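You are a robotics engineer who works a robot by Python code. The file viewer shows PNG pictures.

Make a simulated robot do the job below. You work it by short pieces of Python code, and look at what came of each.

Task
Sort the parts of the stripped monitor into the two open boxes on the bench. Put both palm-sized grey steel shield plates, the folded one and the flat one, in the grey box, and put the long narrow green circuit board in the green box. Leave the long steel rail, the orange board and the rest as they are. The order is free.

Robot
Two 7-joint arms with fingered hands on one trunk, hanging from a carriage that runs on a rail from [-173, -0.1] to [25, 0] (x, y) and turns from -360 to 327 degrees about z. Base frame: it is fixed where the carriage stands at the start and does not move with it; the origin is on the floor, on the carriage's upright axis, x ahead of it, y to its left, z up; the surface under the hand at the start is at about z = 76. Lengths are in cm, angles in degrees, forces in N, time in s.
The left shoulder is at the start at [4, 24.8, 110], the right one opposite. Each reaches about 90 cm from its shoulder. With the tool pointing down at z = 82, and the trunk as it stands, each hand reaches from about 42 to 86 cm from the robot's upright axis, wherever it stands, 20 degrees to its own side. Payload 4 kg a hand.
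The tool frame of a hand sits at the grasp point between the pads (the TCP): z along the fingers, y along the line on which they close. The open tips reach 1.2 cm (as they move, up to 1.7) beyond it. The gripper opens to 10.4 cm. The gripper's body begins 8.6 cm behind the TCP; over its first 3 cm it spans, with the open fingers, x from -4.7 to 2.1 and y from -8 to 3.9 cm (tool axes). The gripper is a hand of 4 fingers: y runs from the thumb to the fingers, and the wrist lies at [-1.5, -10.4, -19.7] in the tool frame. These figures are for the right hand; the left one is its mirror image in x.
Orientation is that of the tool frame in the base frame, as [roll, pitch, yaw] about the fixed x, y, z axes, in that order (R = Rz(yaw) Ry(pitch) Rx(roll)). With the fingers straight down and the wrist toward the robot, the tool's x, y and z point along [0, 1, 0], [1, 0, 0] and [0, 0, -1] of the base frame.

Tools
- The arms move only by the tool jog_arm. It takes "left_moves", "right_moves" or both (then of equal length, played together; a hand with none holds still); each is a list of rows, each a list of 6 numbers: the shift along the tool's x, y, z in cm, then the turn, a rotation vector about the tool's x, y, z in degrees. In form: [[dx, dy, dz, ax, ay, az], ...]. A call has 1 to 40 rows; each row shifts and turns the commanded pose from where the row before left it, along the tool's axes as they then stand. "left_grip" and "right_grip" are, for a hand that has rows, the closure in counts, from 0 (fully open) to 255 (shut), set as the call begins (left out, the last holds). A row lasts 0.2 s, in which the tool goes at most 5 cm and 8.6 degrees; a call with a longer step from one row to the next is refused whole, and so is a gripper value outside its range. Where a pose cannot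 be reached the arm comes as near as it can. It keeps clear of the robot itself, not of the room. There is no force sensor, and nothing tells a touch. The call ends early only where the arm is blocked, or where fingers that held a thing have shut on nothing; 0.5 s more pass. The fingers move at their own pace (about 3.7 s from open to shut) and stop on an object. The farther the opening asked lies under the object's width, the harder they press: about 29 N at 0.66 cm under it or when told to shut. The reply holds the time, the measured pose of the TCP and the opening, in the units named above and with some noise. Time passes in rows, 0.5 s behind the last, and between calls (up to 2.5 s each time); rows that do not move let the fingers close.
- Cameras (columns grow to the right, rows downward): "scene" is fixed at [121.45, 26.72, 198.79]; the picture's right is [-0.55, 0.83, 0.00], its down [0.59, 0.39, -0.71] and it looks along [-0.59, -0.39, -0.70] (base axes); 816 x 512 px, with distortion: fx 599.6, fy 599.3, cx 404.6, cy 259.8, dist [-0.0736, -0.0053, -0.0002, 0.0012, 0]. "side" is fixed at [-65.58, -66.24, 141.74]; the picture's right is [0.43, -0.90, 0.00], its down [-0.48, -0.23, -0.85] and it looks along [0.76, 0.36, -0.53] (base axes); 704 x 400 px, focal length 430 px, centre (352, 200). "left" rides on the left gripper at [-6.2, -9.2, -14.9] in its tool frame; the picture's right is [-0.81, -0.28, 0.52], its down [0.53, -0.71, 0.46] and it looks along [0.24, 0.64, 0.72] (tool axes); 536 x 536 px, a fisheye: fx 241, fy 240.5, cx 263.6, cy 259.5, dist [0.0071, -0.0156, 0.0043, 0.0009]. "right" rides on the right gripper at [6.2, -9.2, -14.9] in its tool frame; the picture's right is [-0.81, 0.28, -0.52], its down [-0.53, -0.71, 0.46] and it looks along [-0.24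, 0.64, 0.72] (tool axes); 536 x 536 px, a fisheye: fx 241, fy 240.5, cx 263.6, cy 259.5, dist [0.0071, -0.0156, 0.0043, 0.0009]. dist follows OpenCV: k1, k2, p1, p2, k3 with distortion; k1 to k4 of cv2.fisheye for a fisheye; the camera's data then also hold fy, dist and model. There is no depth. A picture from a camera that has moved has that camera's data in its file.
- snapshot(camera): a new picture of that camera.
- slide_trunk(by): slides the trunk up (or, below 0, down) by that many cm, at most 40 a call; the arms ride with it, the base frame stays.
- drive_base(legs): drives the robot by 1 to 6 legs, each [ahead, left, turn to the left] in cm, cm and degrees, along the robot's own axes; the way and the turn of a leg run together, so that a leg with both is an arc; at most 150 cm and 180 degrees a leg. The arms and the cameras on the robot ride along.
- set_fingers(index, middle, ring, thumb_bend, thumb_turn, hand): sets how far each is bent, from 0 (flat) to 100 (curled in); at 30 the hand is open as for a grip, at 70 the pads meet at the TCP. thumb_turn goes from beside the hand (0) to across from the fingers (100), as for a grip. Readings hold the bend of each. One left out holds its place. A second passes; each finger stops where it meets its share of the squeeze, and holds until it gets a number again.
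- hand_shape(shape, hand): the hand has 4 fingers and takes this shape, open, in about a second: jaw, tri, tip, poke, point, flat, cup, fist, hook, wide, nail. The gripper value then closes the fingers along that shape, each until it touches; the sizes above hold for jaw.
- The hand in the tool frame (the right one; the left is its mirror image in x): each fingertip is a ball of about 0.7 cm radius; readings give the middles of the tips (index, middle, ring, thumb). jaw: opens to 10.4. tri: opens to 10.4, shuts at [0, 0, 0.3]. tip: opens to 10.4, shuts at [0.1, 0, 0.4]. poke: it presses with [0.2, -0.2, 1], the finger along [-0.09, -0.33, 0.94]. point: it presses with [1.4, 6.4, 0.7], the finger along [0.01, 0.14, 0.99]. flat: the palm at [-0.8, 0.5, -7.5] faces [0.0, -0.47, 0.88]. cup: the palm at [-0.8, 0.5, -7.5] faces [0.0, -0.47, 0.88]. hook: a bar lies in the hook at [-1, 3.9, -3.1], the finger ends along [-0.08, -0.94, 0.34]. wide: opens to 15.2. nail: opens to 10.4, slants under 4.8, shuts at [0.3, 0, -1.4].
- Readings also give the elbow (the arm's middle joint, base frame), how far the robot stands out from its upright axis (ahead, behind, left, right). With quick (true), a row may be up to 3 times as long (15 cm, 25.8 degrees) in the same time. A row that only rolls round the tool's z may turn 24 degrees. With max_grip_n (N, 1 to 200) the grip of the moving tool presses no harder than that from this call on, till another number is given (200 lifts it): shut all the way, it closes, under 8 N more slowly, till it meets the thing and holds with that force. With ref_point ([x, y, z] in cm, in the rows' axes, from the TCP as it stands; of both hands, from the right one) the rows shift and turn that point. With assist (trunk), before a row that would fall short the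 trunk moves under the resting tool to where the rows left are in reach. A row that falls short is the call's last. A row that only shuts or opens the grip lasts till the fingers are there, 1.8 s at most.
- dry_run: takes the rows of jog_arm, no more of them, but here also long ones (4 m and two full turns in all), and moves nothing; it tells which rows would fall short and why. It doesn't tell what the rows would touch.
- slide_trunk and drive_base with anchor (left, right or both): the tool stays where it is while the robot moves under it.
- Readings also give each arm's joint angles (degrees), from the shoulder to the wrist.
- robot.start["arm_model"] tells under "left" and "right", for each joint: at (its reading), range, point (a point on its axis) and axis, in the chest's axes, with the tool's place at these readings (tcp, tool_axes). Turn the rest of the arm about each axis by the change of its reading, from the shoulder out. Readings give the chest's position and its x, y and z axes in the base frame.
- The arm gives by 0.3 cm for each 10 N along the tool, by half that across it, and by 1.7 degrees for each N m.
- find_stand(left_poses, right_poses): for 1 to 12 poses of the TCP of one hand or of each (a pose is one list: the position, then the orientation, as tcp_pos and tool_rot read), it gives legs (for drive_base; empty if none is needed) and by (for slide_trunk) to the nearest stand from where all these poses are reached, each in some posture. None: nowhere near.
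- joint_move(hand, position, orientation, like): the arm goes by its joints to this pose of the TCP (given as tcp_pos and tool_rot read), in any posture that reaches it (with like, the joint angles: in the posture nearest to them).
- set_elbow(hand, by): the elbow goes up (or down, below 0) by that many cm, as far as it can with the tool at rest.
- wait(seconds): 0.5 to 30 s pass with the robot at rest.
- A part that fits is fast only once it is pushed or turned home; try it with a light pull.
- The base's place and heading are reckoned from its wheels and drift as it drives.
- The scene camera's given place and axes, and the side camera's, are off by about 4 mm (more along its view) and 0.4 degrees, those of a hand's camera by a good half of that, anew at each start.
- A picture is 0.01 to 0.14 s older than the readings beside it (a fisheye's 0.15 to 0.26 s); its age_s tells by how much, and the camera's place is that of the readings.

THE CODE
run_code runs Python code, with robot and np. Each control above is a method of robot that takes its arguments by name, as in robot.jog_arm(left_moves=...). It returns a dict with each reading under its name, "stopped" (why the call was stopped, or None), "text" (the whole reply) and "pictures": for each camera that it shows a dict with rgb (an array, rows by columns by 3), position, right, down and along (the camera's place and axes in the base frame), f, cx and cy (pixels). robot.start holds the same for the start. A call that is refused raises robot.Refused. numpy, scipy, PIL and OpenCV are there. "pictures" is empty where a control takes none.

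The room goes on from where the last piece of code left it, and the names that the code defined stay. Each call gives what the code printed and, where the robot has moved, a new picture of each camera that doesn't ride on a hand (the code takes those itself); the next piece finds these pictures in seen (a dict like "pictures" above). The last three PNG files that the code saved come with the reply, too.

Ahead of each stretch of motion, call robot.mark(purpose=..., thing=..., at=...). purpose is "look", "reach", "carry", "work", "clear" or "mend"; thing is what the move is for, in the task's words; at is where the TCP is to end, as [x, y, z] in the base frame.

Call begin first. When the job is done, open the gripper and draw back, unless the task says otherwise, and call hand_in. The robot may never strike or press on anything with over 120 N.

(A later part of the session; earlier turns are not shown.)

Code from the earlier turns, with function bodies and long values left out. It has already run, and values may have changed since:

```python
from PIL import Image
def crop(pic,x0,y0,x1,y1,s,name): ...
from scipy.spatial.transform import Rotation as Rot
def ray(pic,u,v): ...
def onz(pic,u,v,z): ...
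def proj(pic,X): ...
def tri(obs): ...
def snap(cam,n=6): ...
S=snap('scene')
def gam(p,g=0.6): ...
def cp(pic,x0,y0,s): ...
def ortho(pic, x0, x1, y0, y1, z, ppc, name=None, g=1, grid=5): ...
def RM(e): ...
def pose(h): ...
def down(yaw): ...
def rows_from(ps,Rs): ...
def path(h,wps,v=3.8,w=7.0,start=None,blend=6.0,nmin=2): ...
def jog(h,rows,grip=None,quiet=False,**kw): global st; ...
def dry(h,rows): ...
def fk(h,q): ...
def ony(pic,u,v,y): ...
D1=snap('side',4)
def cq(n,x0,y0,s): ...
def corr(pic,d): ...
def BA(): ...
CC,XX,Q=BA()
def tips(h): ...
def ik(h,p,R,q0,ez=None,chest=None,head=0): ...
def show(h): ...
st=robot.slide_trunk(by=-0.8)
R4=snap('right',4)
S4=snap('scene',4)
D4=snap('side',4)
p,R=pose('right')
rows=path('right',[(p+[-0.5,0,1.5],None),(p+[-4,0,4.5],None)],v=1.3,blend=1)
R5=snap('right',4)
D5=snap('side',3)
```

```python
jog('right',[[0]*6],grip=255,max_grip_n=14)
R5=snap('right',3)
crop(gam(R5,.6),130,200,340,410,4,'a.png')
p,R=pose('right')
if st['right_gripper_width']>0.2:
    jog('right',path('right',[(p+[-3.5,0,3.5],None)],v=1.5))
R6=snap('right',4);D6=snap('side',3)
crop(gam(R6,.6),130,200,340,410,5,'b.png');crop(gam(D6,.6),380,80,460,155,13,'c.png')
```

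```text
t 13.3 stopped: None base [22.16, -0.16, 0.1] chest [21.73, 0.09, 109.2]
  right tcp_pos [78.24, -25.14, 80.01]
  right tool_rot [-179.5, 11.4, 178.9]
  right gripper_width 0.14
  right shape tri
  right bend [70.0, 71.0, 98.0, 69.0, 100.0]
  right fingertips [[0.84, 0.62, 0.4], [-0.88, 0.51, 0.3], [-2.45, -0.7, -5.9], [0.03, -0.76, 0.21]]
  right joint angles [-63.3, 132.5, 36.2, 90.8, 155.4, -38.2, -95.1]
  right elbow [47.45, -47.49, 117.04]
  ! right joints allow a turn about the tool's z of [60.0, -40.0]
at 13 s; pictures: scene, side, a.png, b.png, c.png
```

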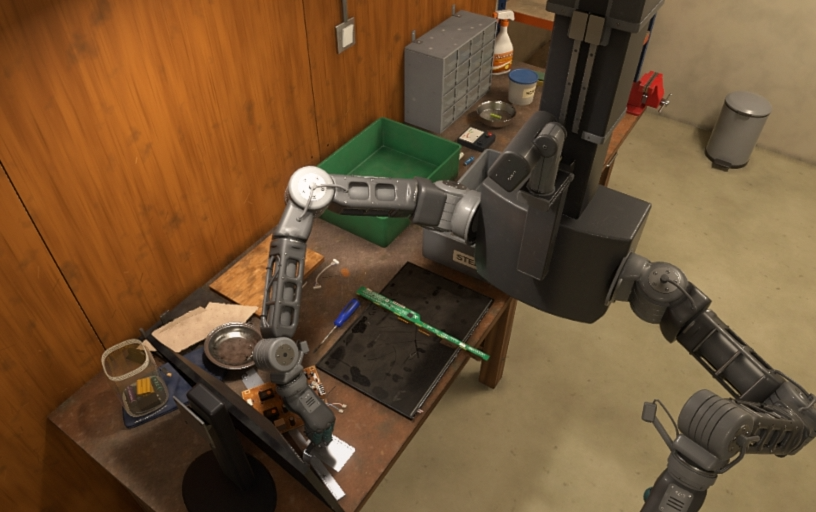

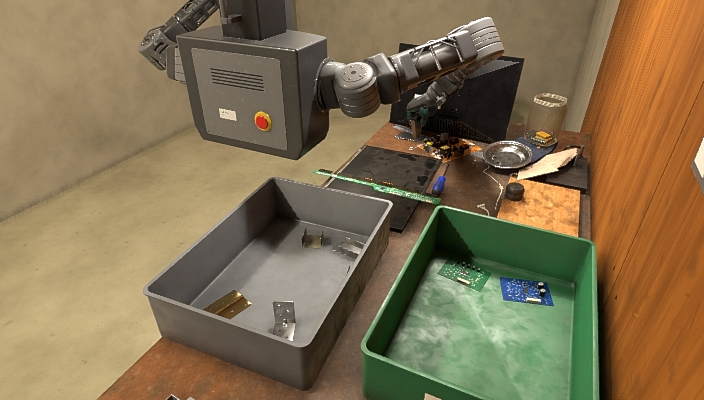

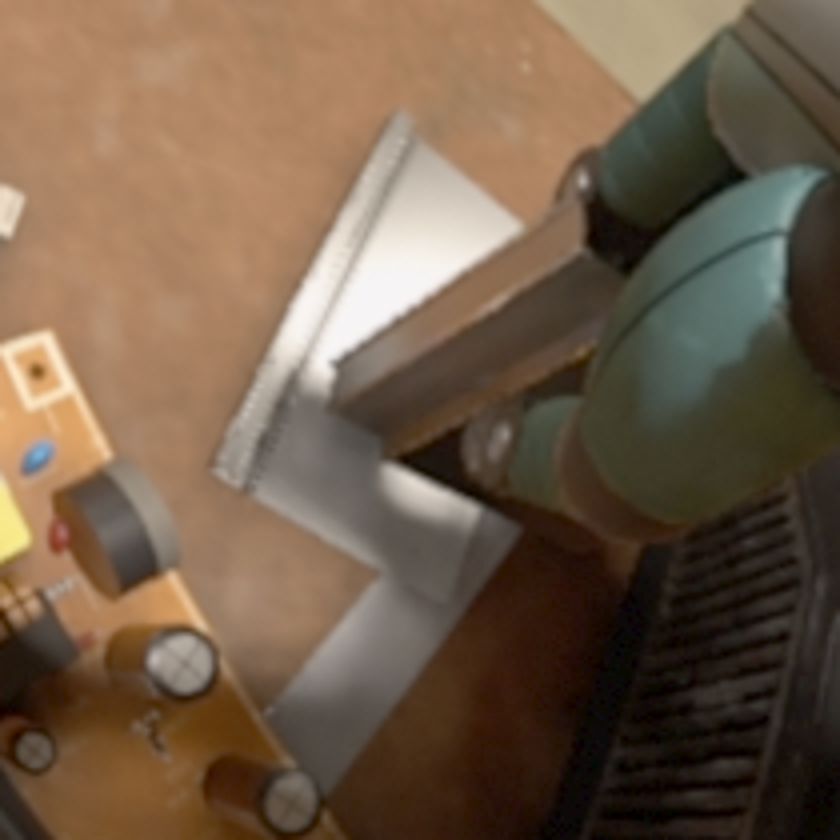

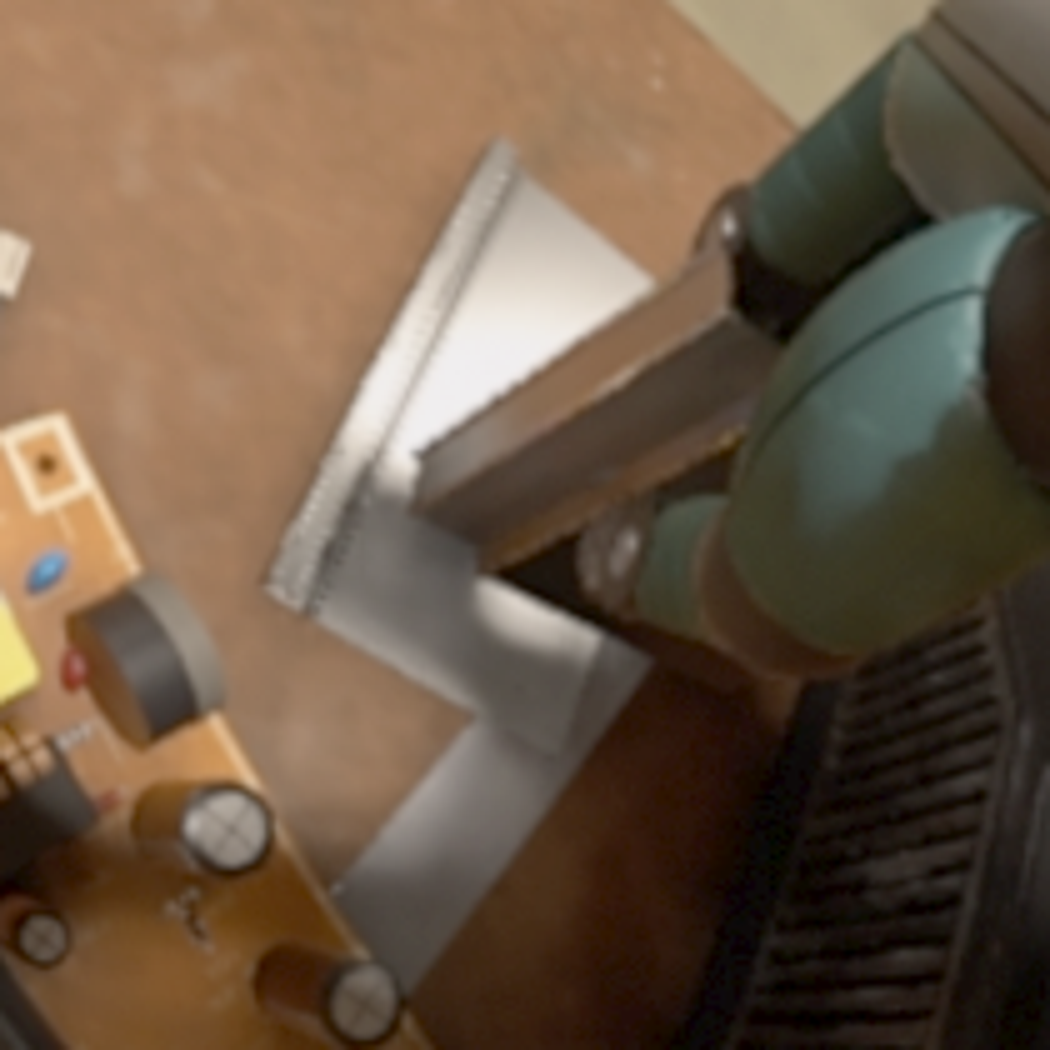

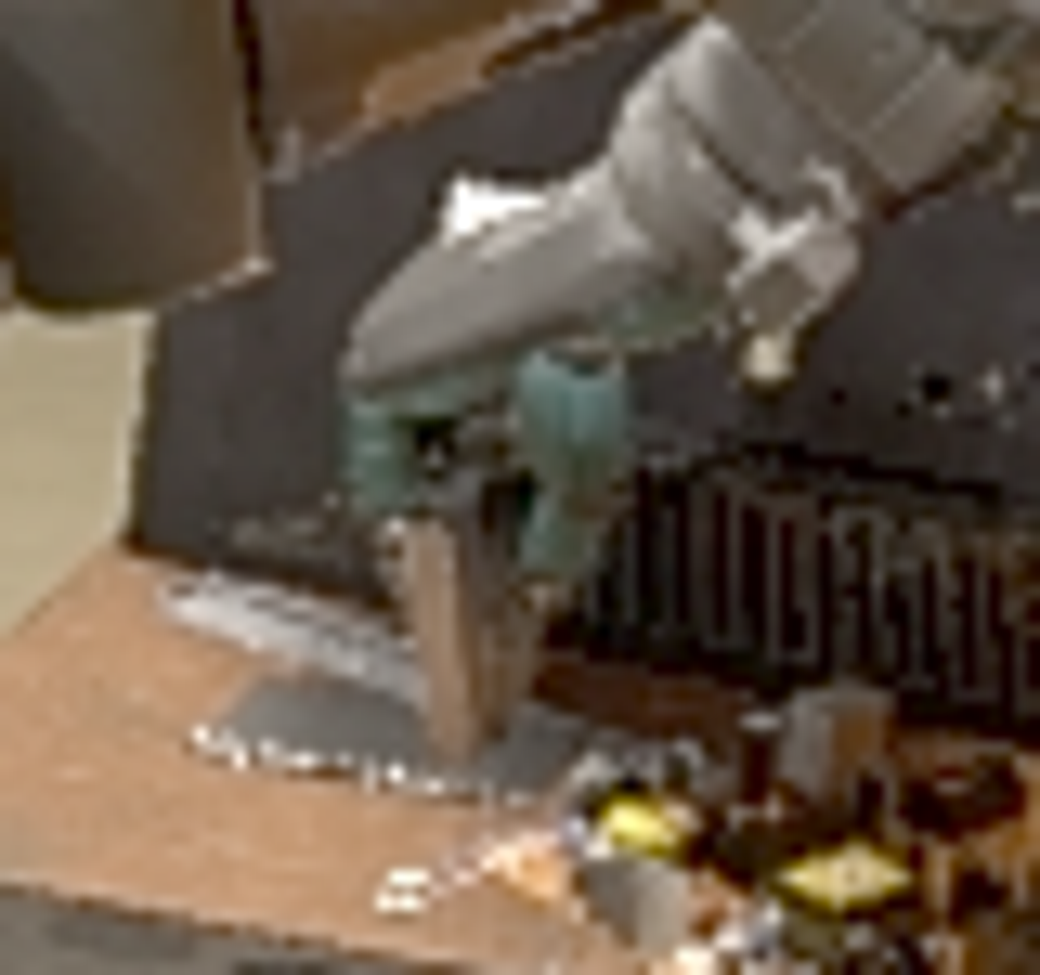

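```python
p,R=pose('right')
RG=down(115)*Rot.from_euler('x',25,degrees=True)
rows=path('right',[(p+[-6,0,5],None),([58.7,-25,98],RG)],v=3.3,w=6.5,blend=5)
dry('right',rows+path('right',[([58.7,-25,80],None)],start=(np.array([58.7,-25,98]),RG)))
o=dry('right',rows)
robot.mark(purpose='carry',thing='folded steel shield plate',at=[-6,-25,80])
if 'every row' in o['text']:
    jog('right',rows)
R7=snap('right',4);S7=snap('scene',5);D7=snap('side',4)
crop(gam(R7,.7),0,0,536,536,2,'a.png');crop(gam(S7,2.5),280,415,370,505,11,'b.png')
ortho(D1,-32,20,-45,-5,76.5,18,'c.png',g=.7,grid=5);
```

```text
23 every row is in reach
right fingertips at the last pose, as now bent (base frame): [[58.7, -24.1, 79.4], [59.4, -25.7, 79.6], [61.4, -26.5, 85.7], [58.0, -25.3, 80.2]]
16 every row is in reach
right fingertips at the last pose, as now bent (base frame): [[58.7, -24.1, 97.4], [59.4, -25.7, 97.6], [61.5, -26.5, 103.7], [58.0, -25.4, 98.2]]
t 16.9 stopped: None base [22.16, -0.16, 0.1] chest [21.74, 0.07, 109.23]
  right tcp_pos [58.85, -24.87, 97.99]
  right tool_rot [-154.9, 0.0, 115.0]
  right gripper_width 0.06
  right shape tri
  right bend [70.0, 71.0, 100.0, 69.0, 100.0]
  right fingertips [[0.84, 0.62, 0.4], [-0.76, 0.58, 0.28], [-2.45, -0.42, -6.59], [0.03, -0.76, 0.21]]
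  right joint angles [-10.0, 131.9, 20.2, 129.4, 122.4, -58.5, 20.9]
  right elbow [32.55, -48.36, 131.03]
  ! right joints allow a turn about the tool's z of [100.0, -150.0]
at 17 s; pictures: scene, side, a.png, b.png, c.png
```

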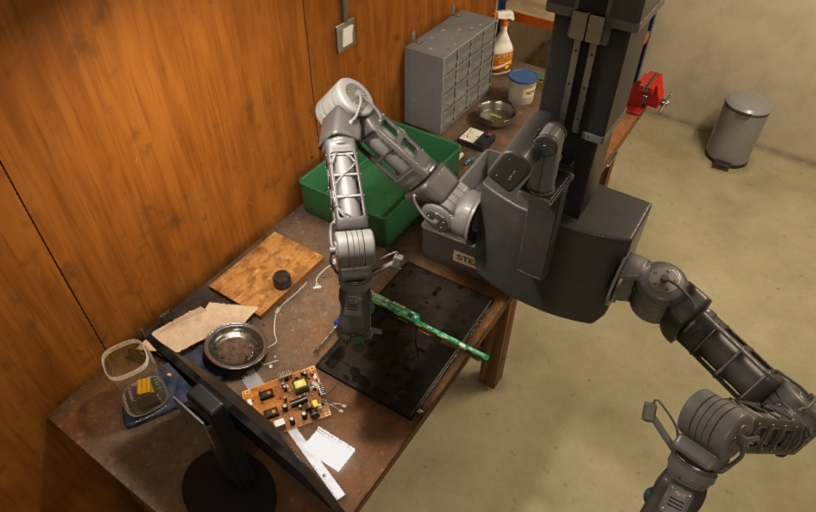

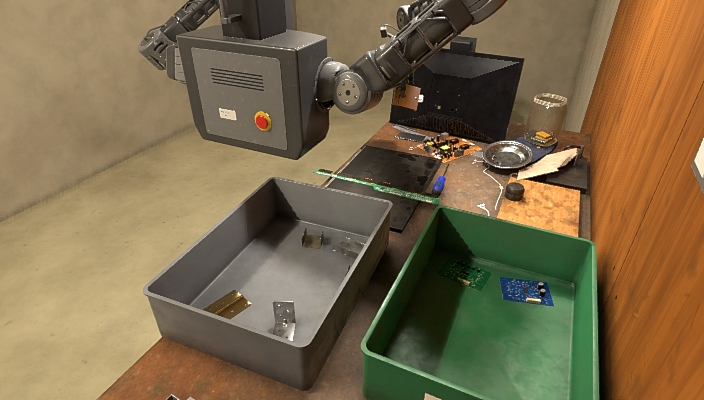

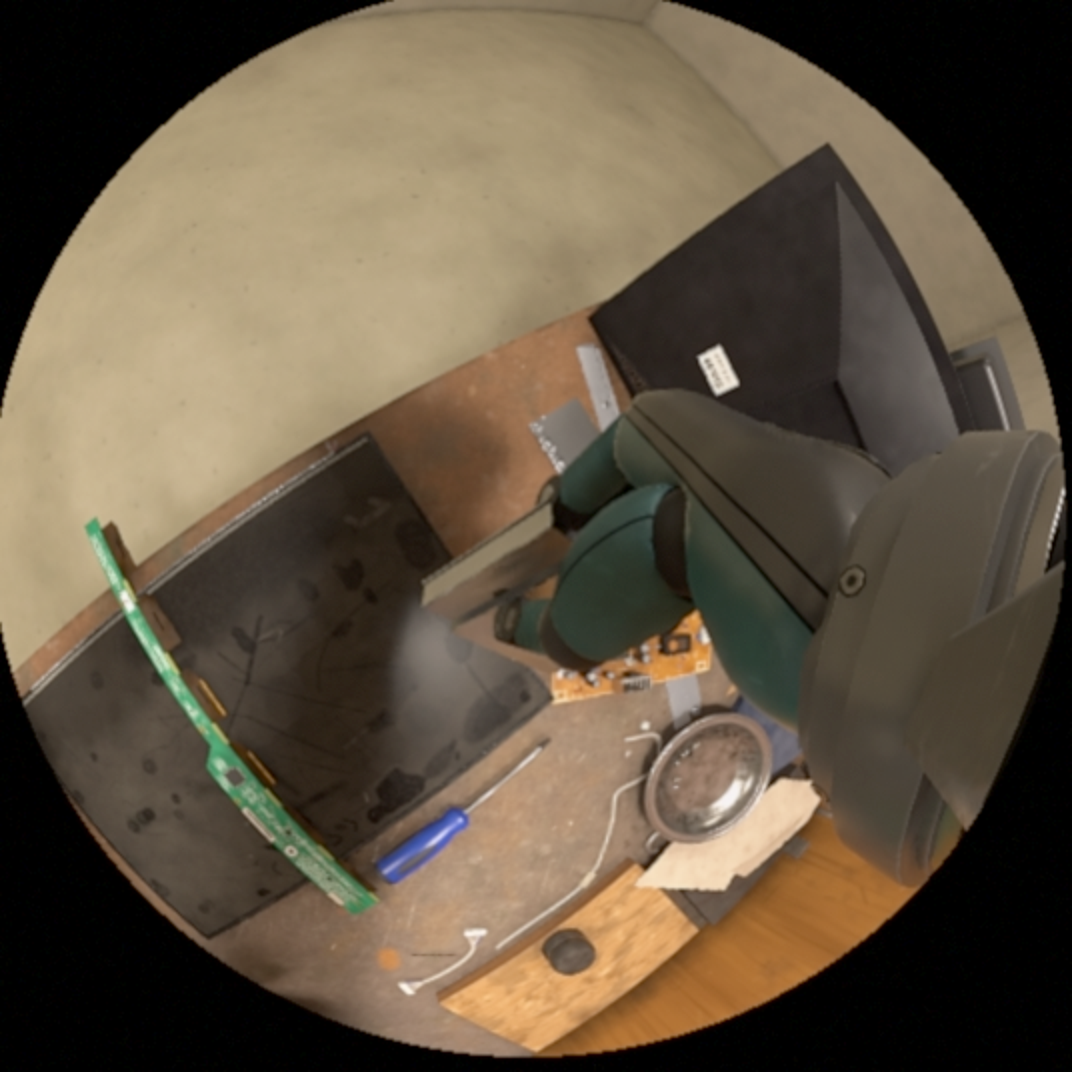

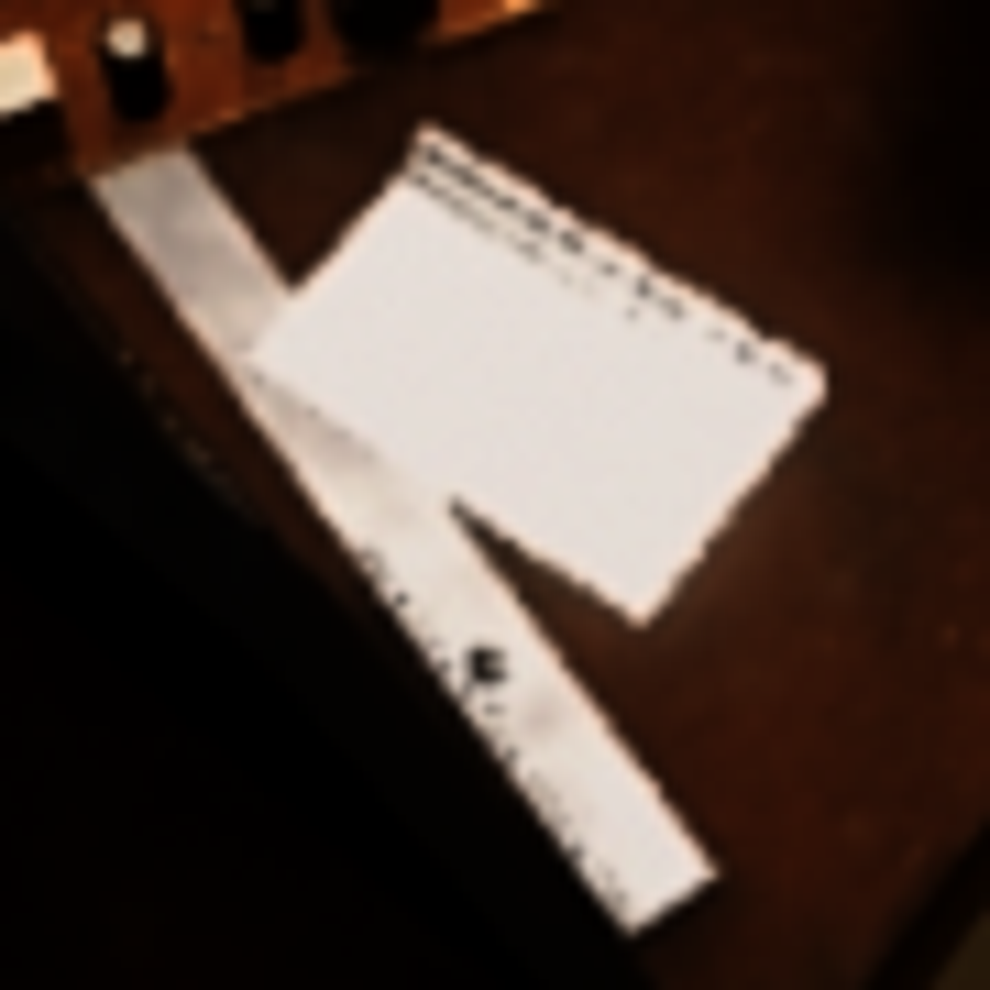

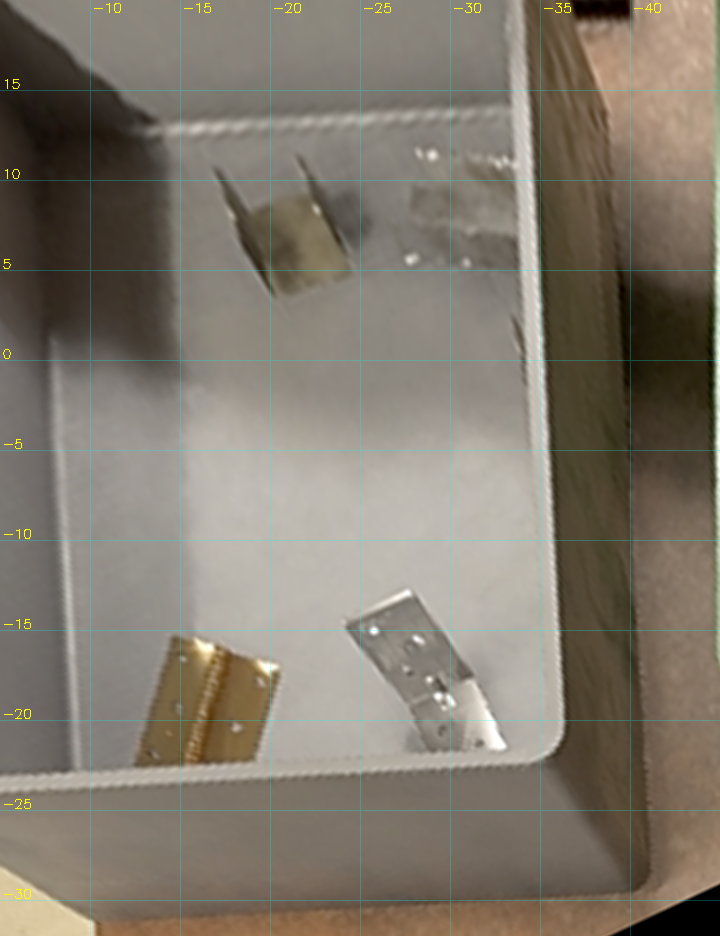

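```python
def cal(pic,cam): return corr(pic,CC[cam])
def to_tool_plane(pic,u,v,p,R,ax,val):
    o,d=ray(cal(pic,'right'),u,v);o=R.inv().apply(o-p);d=R.inv().apply(d);return o+d*(val-o[ax])/d[ax]
p6,Q6=np.array([78.24,-25.14,80.01]),RM([-179.5,11.4,178.9])
cs=[to_tool_plane(R6,130+u/5,200+v/5,p6,Q6,1,y) for u,v,y in((490,578,-.3),(735,690,-.3),(412,508,.3))]
p,R=pose('right');print(cs,R.apply(cs))
st=robot.drive_base(legs=[[-64,0,0]]);show('right')
R8=snap('right',3);crop(gam(R8,.7),0,0,536,536,2,'a.png')
```

```text
[array([ 0.88, -0.3 ,  4.06]), array([-4.07, -0.3 ,  3.3 ]), array([2.63, 0.3 , 4.4 ])] [[-2.18 -0.05 -3.55]
 [ 0.21 -4.4  -2.86]
 [-2.56  1.71 -4.11]]
t 20.8 stopped: None base [-43.91, 0.08, -1.1] chest [-43.55, -0.07, 109.29]
  right tcp_pos [-6.97, -25.67, 98.04]
  right tool_rot [-154.9, 0.2, 114.2]
  right gripper_width 0.06
  right shape tri
  right bend [70.0, 71.0, 100.0, 69.0, 100.0]
  right fingertips [[0.89, 0.59, 0.44], [-0.94, 0.46, 0.3], [-2.45, -0.42, -6.59], [0.01, -0.79, 0.32]]
  right joint angles [-10.1, 131.9, 20.2, 129.3, 122.5, -58.5, 20.8]
  right elbow [-33.5, -48.54, 130.77]
at 21 s; pictures: scene, side, a.png
```

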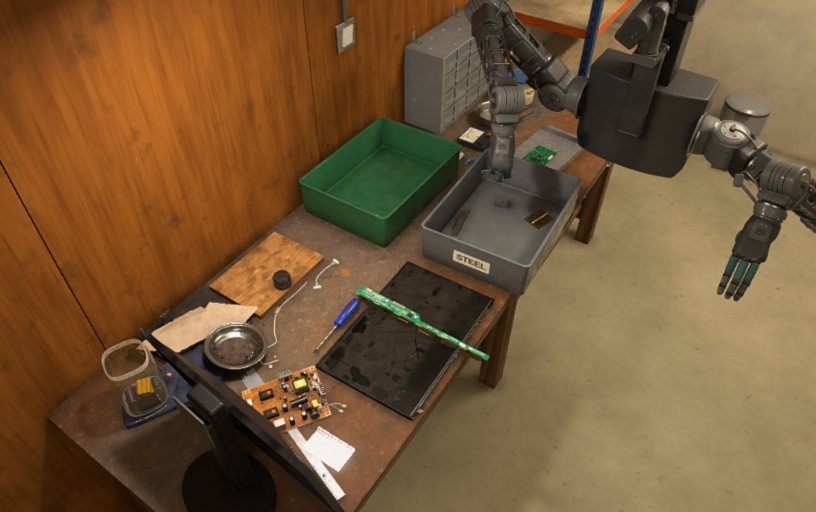

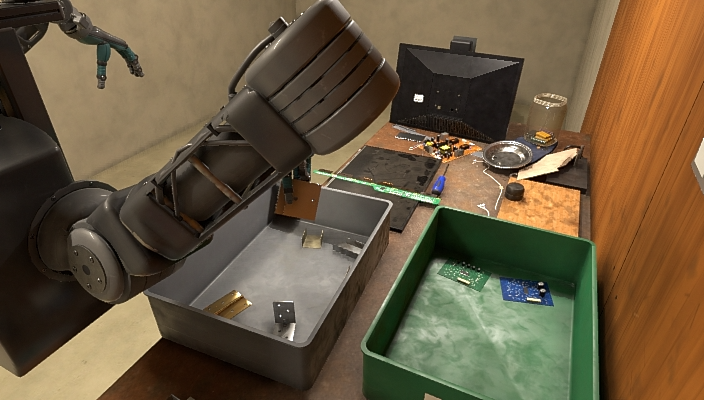

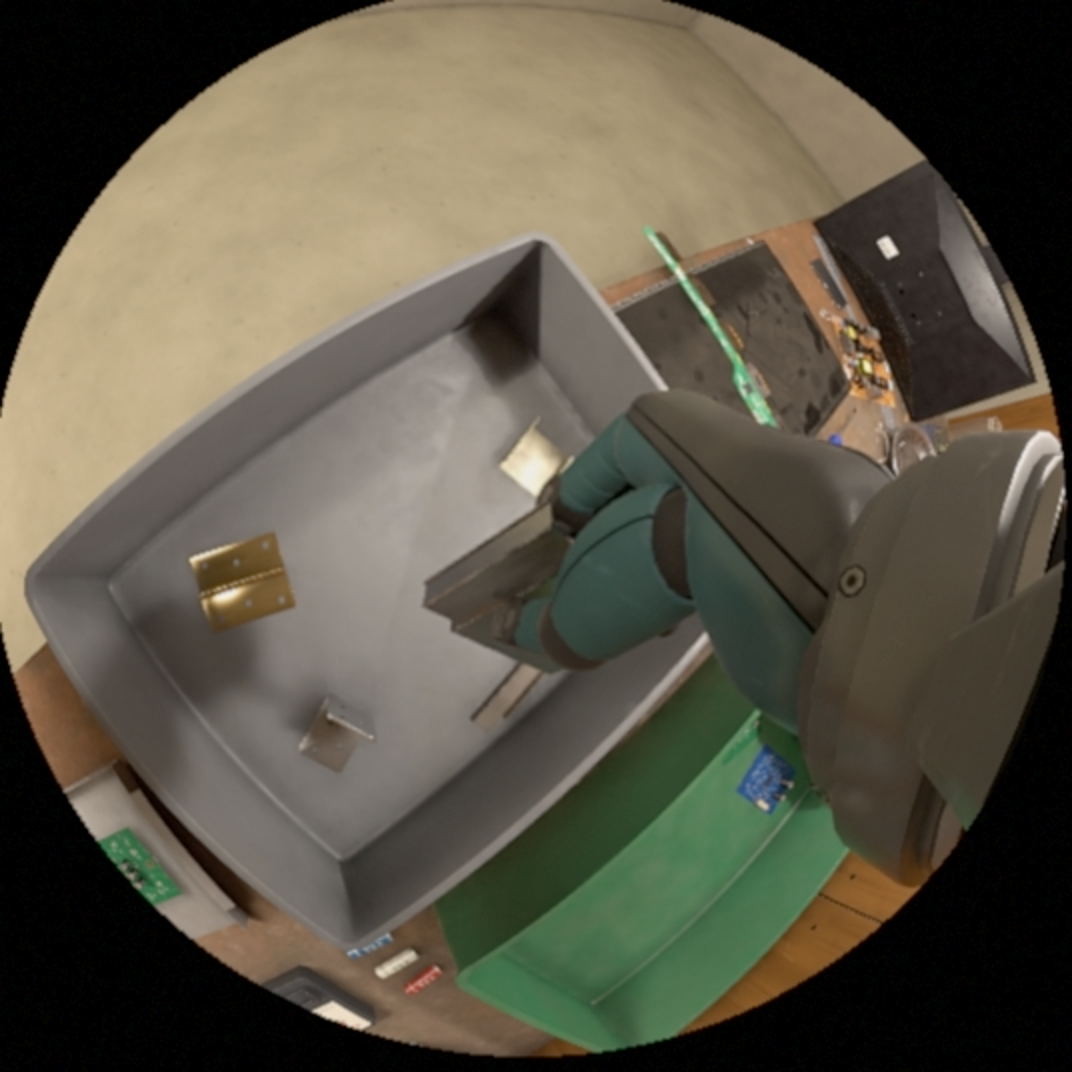

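```python
RG2=down(108)*Rot.from_euler('x',28,degrees=True)*Rot.from_euler('y',-9,degrees=True)
print(RG2.apply(cs+[np.array([2.6,1.3,4.4])]))
rows=path('right',[([-6,-26,80.6],RG2)],v=3)
o=dry('right',rows)
if 'every row' in o['text']:
    robot.mark(purpose='carry',thing='folded steel shield plate',at=[-6,-26,80.6])
    jog('right',rows)
    robot.mark(purpose='clear',thing='folded steel shield plate',at=[-6,-26,80.6])
    jog('right',[[0]*6],grip=90)
R9=snap('right',3);crop(gam(R9,.7),80,160,380,460,3.5,'a.png');crop(gam(snap('scene',3),.7),420,150,580,290,6,'b.png')
```

```text
[[-2.18 -0.46 -3.52]
 [-0.02 -4.78 -2.17]
 [-2.46  1.21 -4.34]
 [-1.61  1.45 -4.81]]
8 every row is in reach
right fingertips at the last pose, as now bent (base frame): [[-6.0, -25.1, 79.9], [-5.4, -26.8, 80.3], [-2.9, -26.4, 86.9], [-6.8, -26.2, 80.7]]
t 22.9 stopped: None base [-43.94, 0.08, -1.1] chest [-43.64, -0.09, 109.21]
  right tcp_pos [-6.07, -25.86, 80.5]
  right tool_rot [-151.7, 7.8, 112.4]
  right gripper_width 0.02
  right shape tri
  right bend [70.0, 71.0, 100.0, 69.0, 100.0]
  right fingertips [[0.89, 0.59, 0.44], [-0.82, 0.44, 0.29], [-2.45, -0.42, -6.59], [-0.02, -0.82, 0.2]]
  right joint angles [-44.6, 133.3, 27.0, 130.0, 84.0, -51.4, 48.7]
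  right elbow [-22.56, -47.86, 123.88]
  ! right joints allow a turn about the tool's z of [70.0, -110.0]
t 24.2 stopped: None base [-43.94, 0.08, -1.1] chest [-43.64, -0.09, 109.21]
  right tcp_pos [-6.09, -25.87, 80.49]
  right tool_rot [-151.7, 7.7, 112.5]
  right gripper_width 6.56
  right shape tri
  right bend [44.0, 44.0, 95.0, 46.0, 99.0]
  right fingertips [[0.91, 3.99, 0.36], [-0.92, 4.11, 0.39], [-2.57, -0.64, -5.6], [-0.02, -4.09, 0.34]]
  right joint angles [-44.6, 133.2, 26.9, 130.0, 84.0, -51.3, 48.6]
  right elbow [-22.18, -48.08, 124.01]
  ! right joints allow a turn about the tool's z of [70.0, -110.0]
at 24 s; pictures: scene, side, a.png, b.png
```

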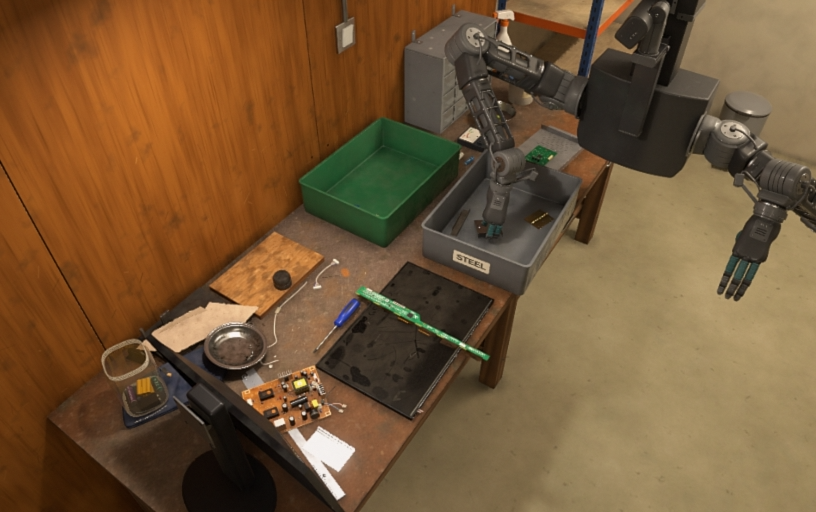

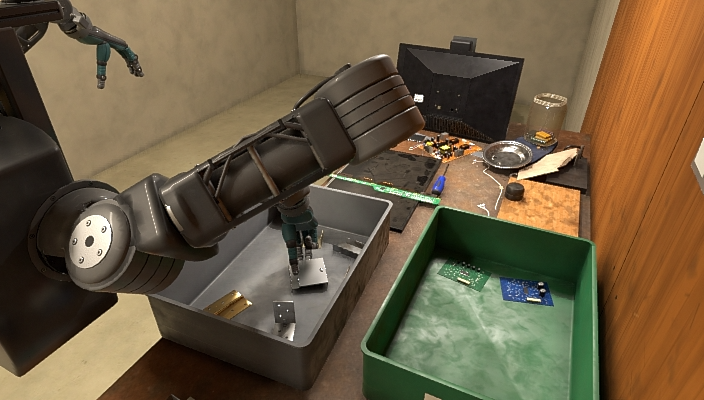

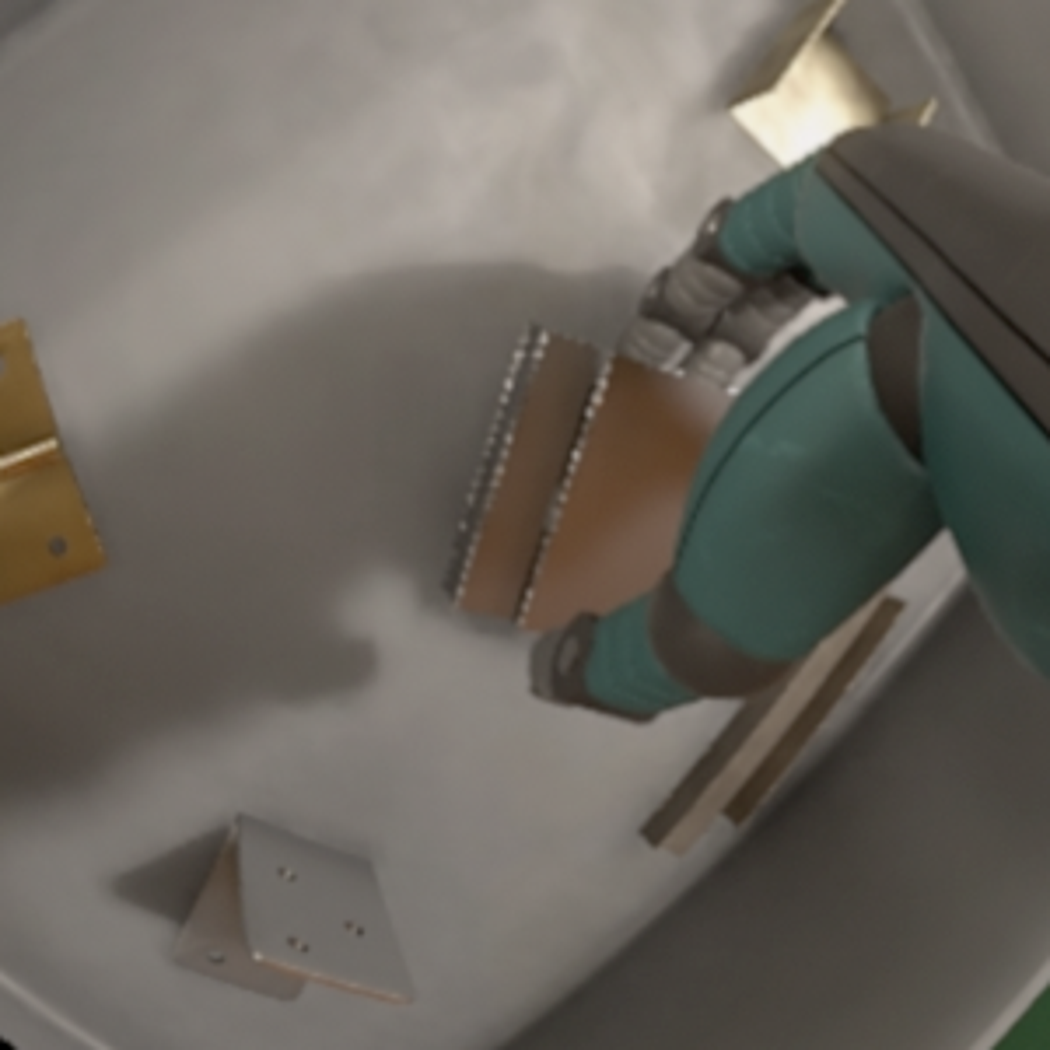

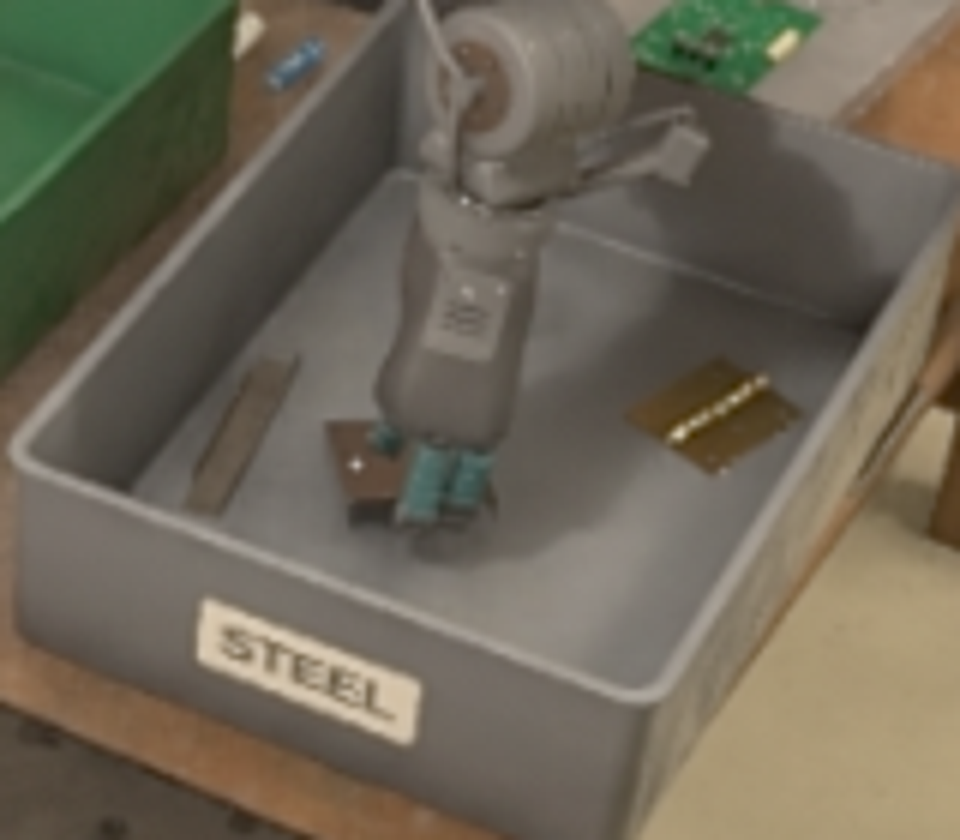

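```python
p,R=pose('right')
robot.mark(purpose='clear',thing='folded steel shield plate',at=[10,-29,97])
r1=path('right',[(p+[2.0,0.7,0.0],None)],v=1.2)[:-1]
def endpose(rows,start):
    p,R=start;p=np.array(p,float)
    for r_ in rows: p=p+R.apply(r_[:3]);R=R*Rot.from_rotvec(r_[3:],degrees=True)
    return p,R
r1=rows_from([p,p+[.4,.14,0],p+[1.1,.4,0],p+[1.9,.65,.05]],[R]*4)
e=endpose(r1,(p,R))
r2=path('right',[([-2,-26,95],down(100)*Rot.from_euler('x',15,degrees=True)),([10,-29,97],down(90))],start=e)
o=dry('right',r1+r2)
if 'every row' in o['text']: jog('right',r1+r2,grip=60)
for sh in(0,8,14,20):
    d=np.array([-sh,0,0]);print(sh)
    dry('right',path('right',[([36,-31.2,85]+d,down(90)),([36,-31.2,76.5]+d,None),([33,-33,95]+d,None),([-9.5,-68.5,95]+d,down(32)),([-9.5,-68.5,77]+d,None)],v=5,w=8))
crop(gam(snap('scene',3),.7),420,150,580,290,6,'b.png')
```

```text
13 every row is in reach
right fingertips at the last pose, as now bent (base frame): [[14.0, -28.2, 96.8], [14.1, -30.0, 96.8], [9.3, -31.6, 102.8], [5.9, -29.1, 96.9]]
t 27.3 stopped: None base [-43.94, 0.08, -1.1] chest [-43.63, -0.09, 109.21]
  right tcp_pos [10.12, -29.29, 97.13]
  right tool_rot [180.0, 0.3, 89.7]
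  right gripper_width 7.98
  right shape tri
  right bend [39.0, 40.0, 95.0, 40.0, 99.0]
  right fingertips [[0.87, 4.76, 0.41], [-0.97, 4.6, 0.42], [-2.57, -0.64, -5.6], [0.03, -4.82, 0.23]]
  right joint angles [-29.9, 125.9, 31.0, 116.5, 84.5, -48.3, 56.7]
  right elbow [-28.05, -50.31, 125.65]
  ! right joints allow a turn about the tool's z of [110.0, -160.0]
0
28 right hand would fall short: row 6, 7, 8 (row 6: joint 1, 2 at its end (1 is at the shoulder); short by 3.6 cm and 0.0 degrees; another posture of the arm reaches the last pose; with assist the robot looks for a place from which the rows are in reach)
right fingertips at the last pose, as now bent (base frame): [[-6.3, -71.8, 76.5], [-7.9, -72.6, 76.5], [-12.1, -69.0, 82.5], [-12.1, -64.2, 76.6]]
8
27 right hand would fall short: row 6, 7 (row 6: joint 1, 2 at its end (1 is at the shoulder); short by 1.1 cm and 0.0 degrees; another posture of the arm reaches the last pose; with assist the robot looks for a place from which the rows are in reach)
right fingertips at the last pose, as now bent (base frame): [[-14.3, -71.8, 76.5], [-15.9, -72.6, 76.5], [-20.1, -69.0, 82.5], [-20.1, -64.2, 76.6]]
14
26 every row is in reach
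right fingertips at the last pose, as now bent (base frame): [[-20.4, -71.8, 76.4], [-21.9, -72.6, 76.4], [-26.1, -69.0, 82.4], [-26.1, -64.2, 76.5]]
20
25 every row is in reach
right fingertips at the last pose, as now bent (base frame): [[-26.4, -71.7, 76.4], [-28.0, -72.6, 76.4], [-32.1, -69.0, 82.4], [-32.2, -64.1, 76.6]]
at 27 s; pictures: scene, side, b.png
```

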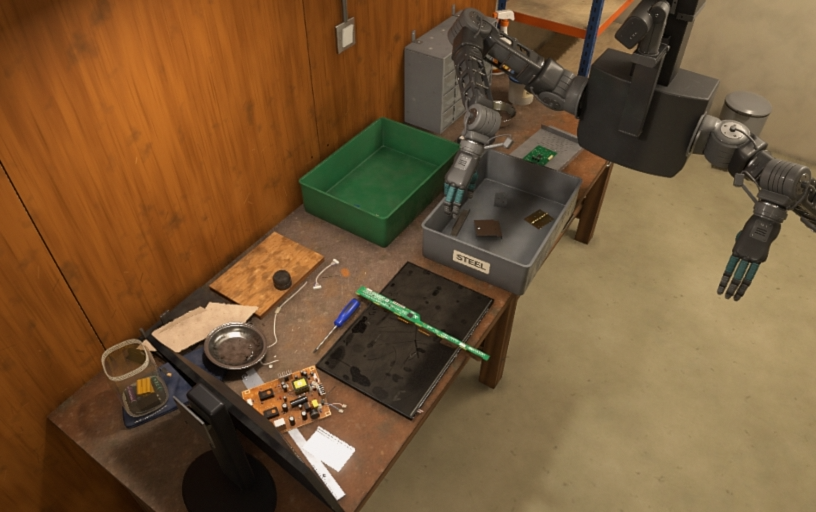

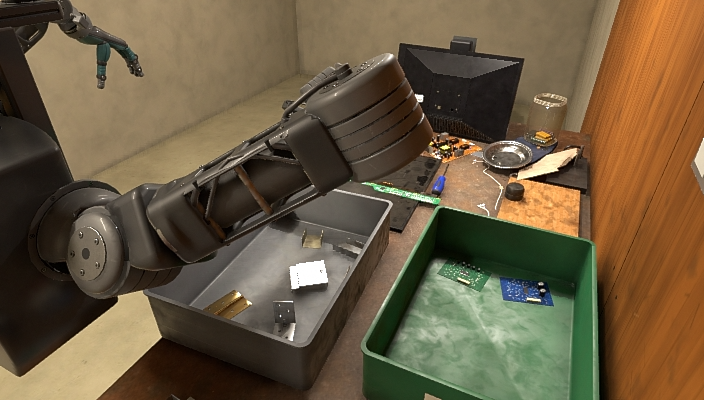

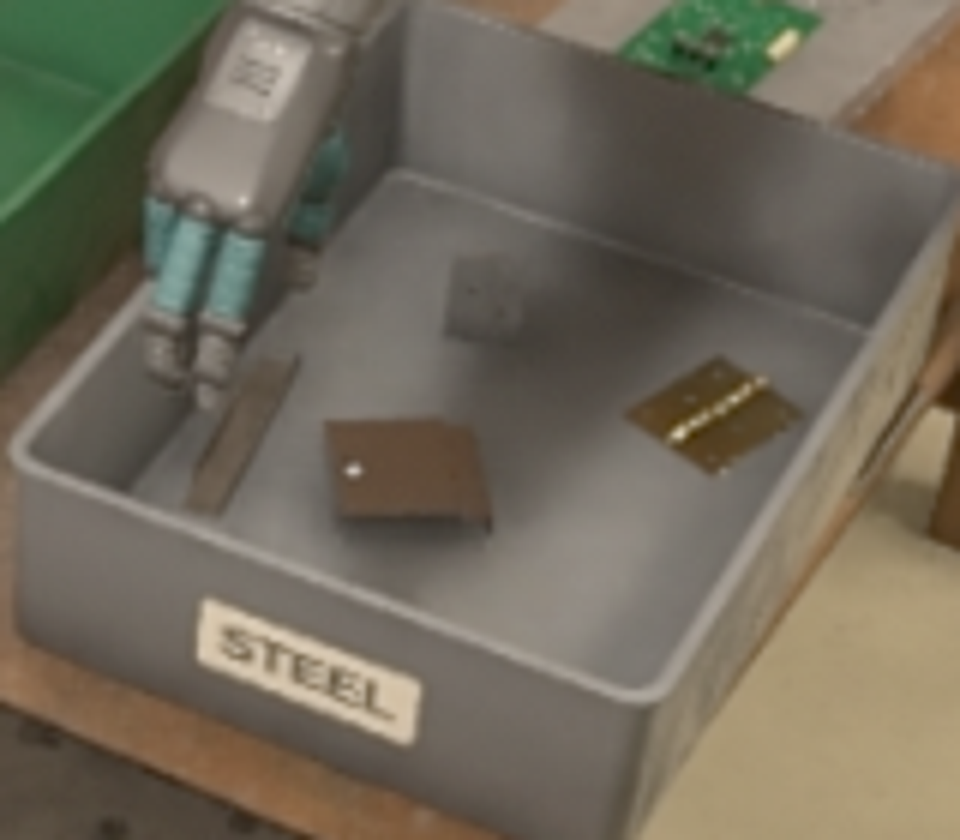

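```python
robot.mark(purpose='reach',thing='long narrow green circuit board',at=[36,-31.2,76.5])
st=robot.drive_base(legs=[[22,0,0]]);show('right')
st=robot.hand_shape(shape='nail',hand='right');show('right')
R10=snap('right',5);st10=st
crop(gam(R10,.7),0,0,536,536,2,'a.png')
Image.fromarray(np.vstack([ortho(cal(p,c),30,43,-50,0,77.3,24,g=.7,grid=2) for p,c in ((S,'scene'),(R7,'right'),(R10,'right'))])).save('b.png')
```

```text
t 29.2 stopped: None base [-21.76, -0.02, -1.0] chest [-21.46, -0.03, 109.27]
  right tcp_pos [32.27, -29.33, 97.16]
  right tool_rot [180.0, 0.3, 89.7]
  right gripper_width 7.98
  right shape tri
  right bend [39.0, 40.0, 95.0, 40.0, 99.0]
  right fingertips [[0.87, 4.76, 0.41], [-0.97, 4.6, 0.42], [-2.57, -0.64, -5.6], [0.03, -4.82, 0.23]]
  right joint angles [-29.9, 126.0, 31.0, 116.5, 84.4, -48.3, 56.8]
  right elbow [-5.65, -50.38, 125.57]
t 30.1 stopped: None base [-21.71, -0.02, -1.0] chest [-21.43, -0.01, 109.27]
  right tcp_pos [32.31, -29.31, 97.14]
  right tool_rot [180.0, 0.3, 89.7]
  right gripper_width 10.25
  right shape nail
  right bend [31.0, 90.0, 95.0, 30.0, 97.0]
  right fingertips [[0.15, 5.68, 0.35], [-0.96, -0.31, -4.12], [-2.57, -0.64, -5.6], [-0.04, -5.96, 0.19]]
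  right joint angles [-29.9, 126.0, 31.0, 116.5, 84.4, -48.3, 56.8]
  right elbow [-5.65, -50.38, 125.57]
at 30 s; pictures: scene, side, a.png, b.png
```

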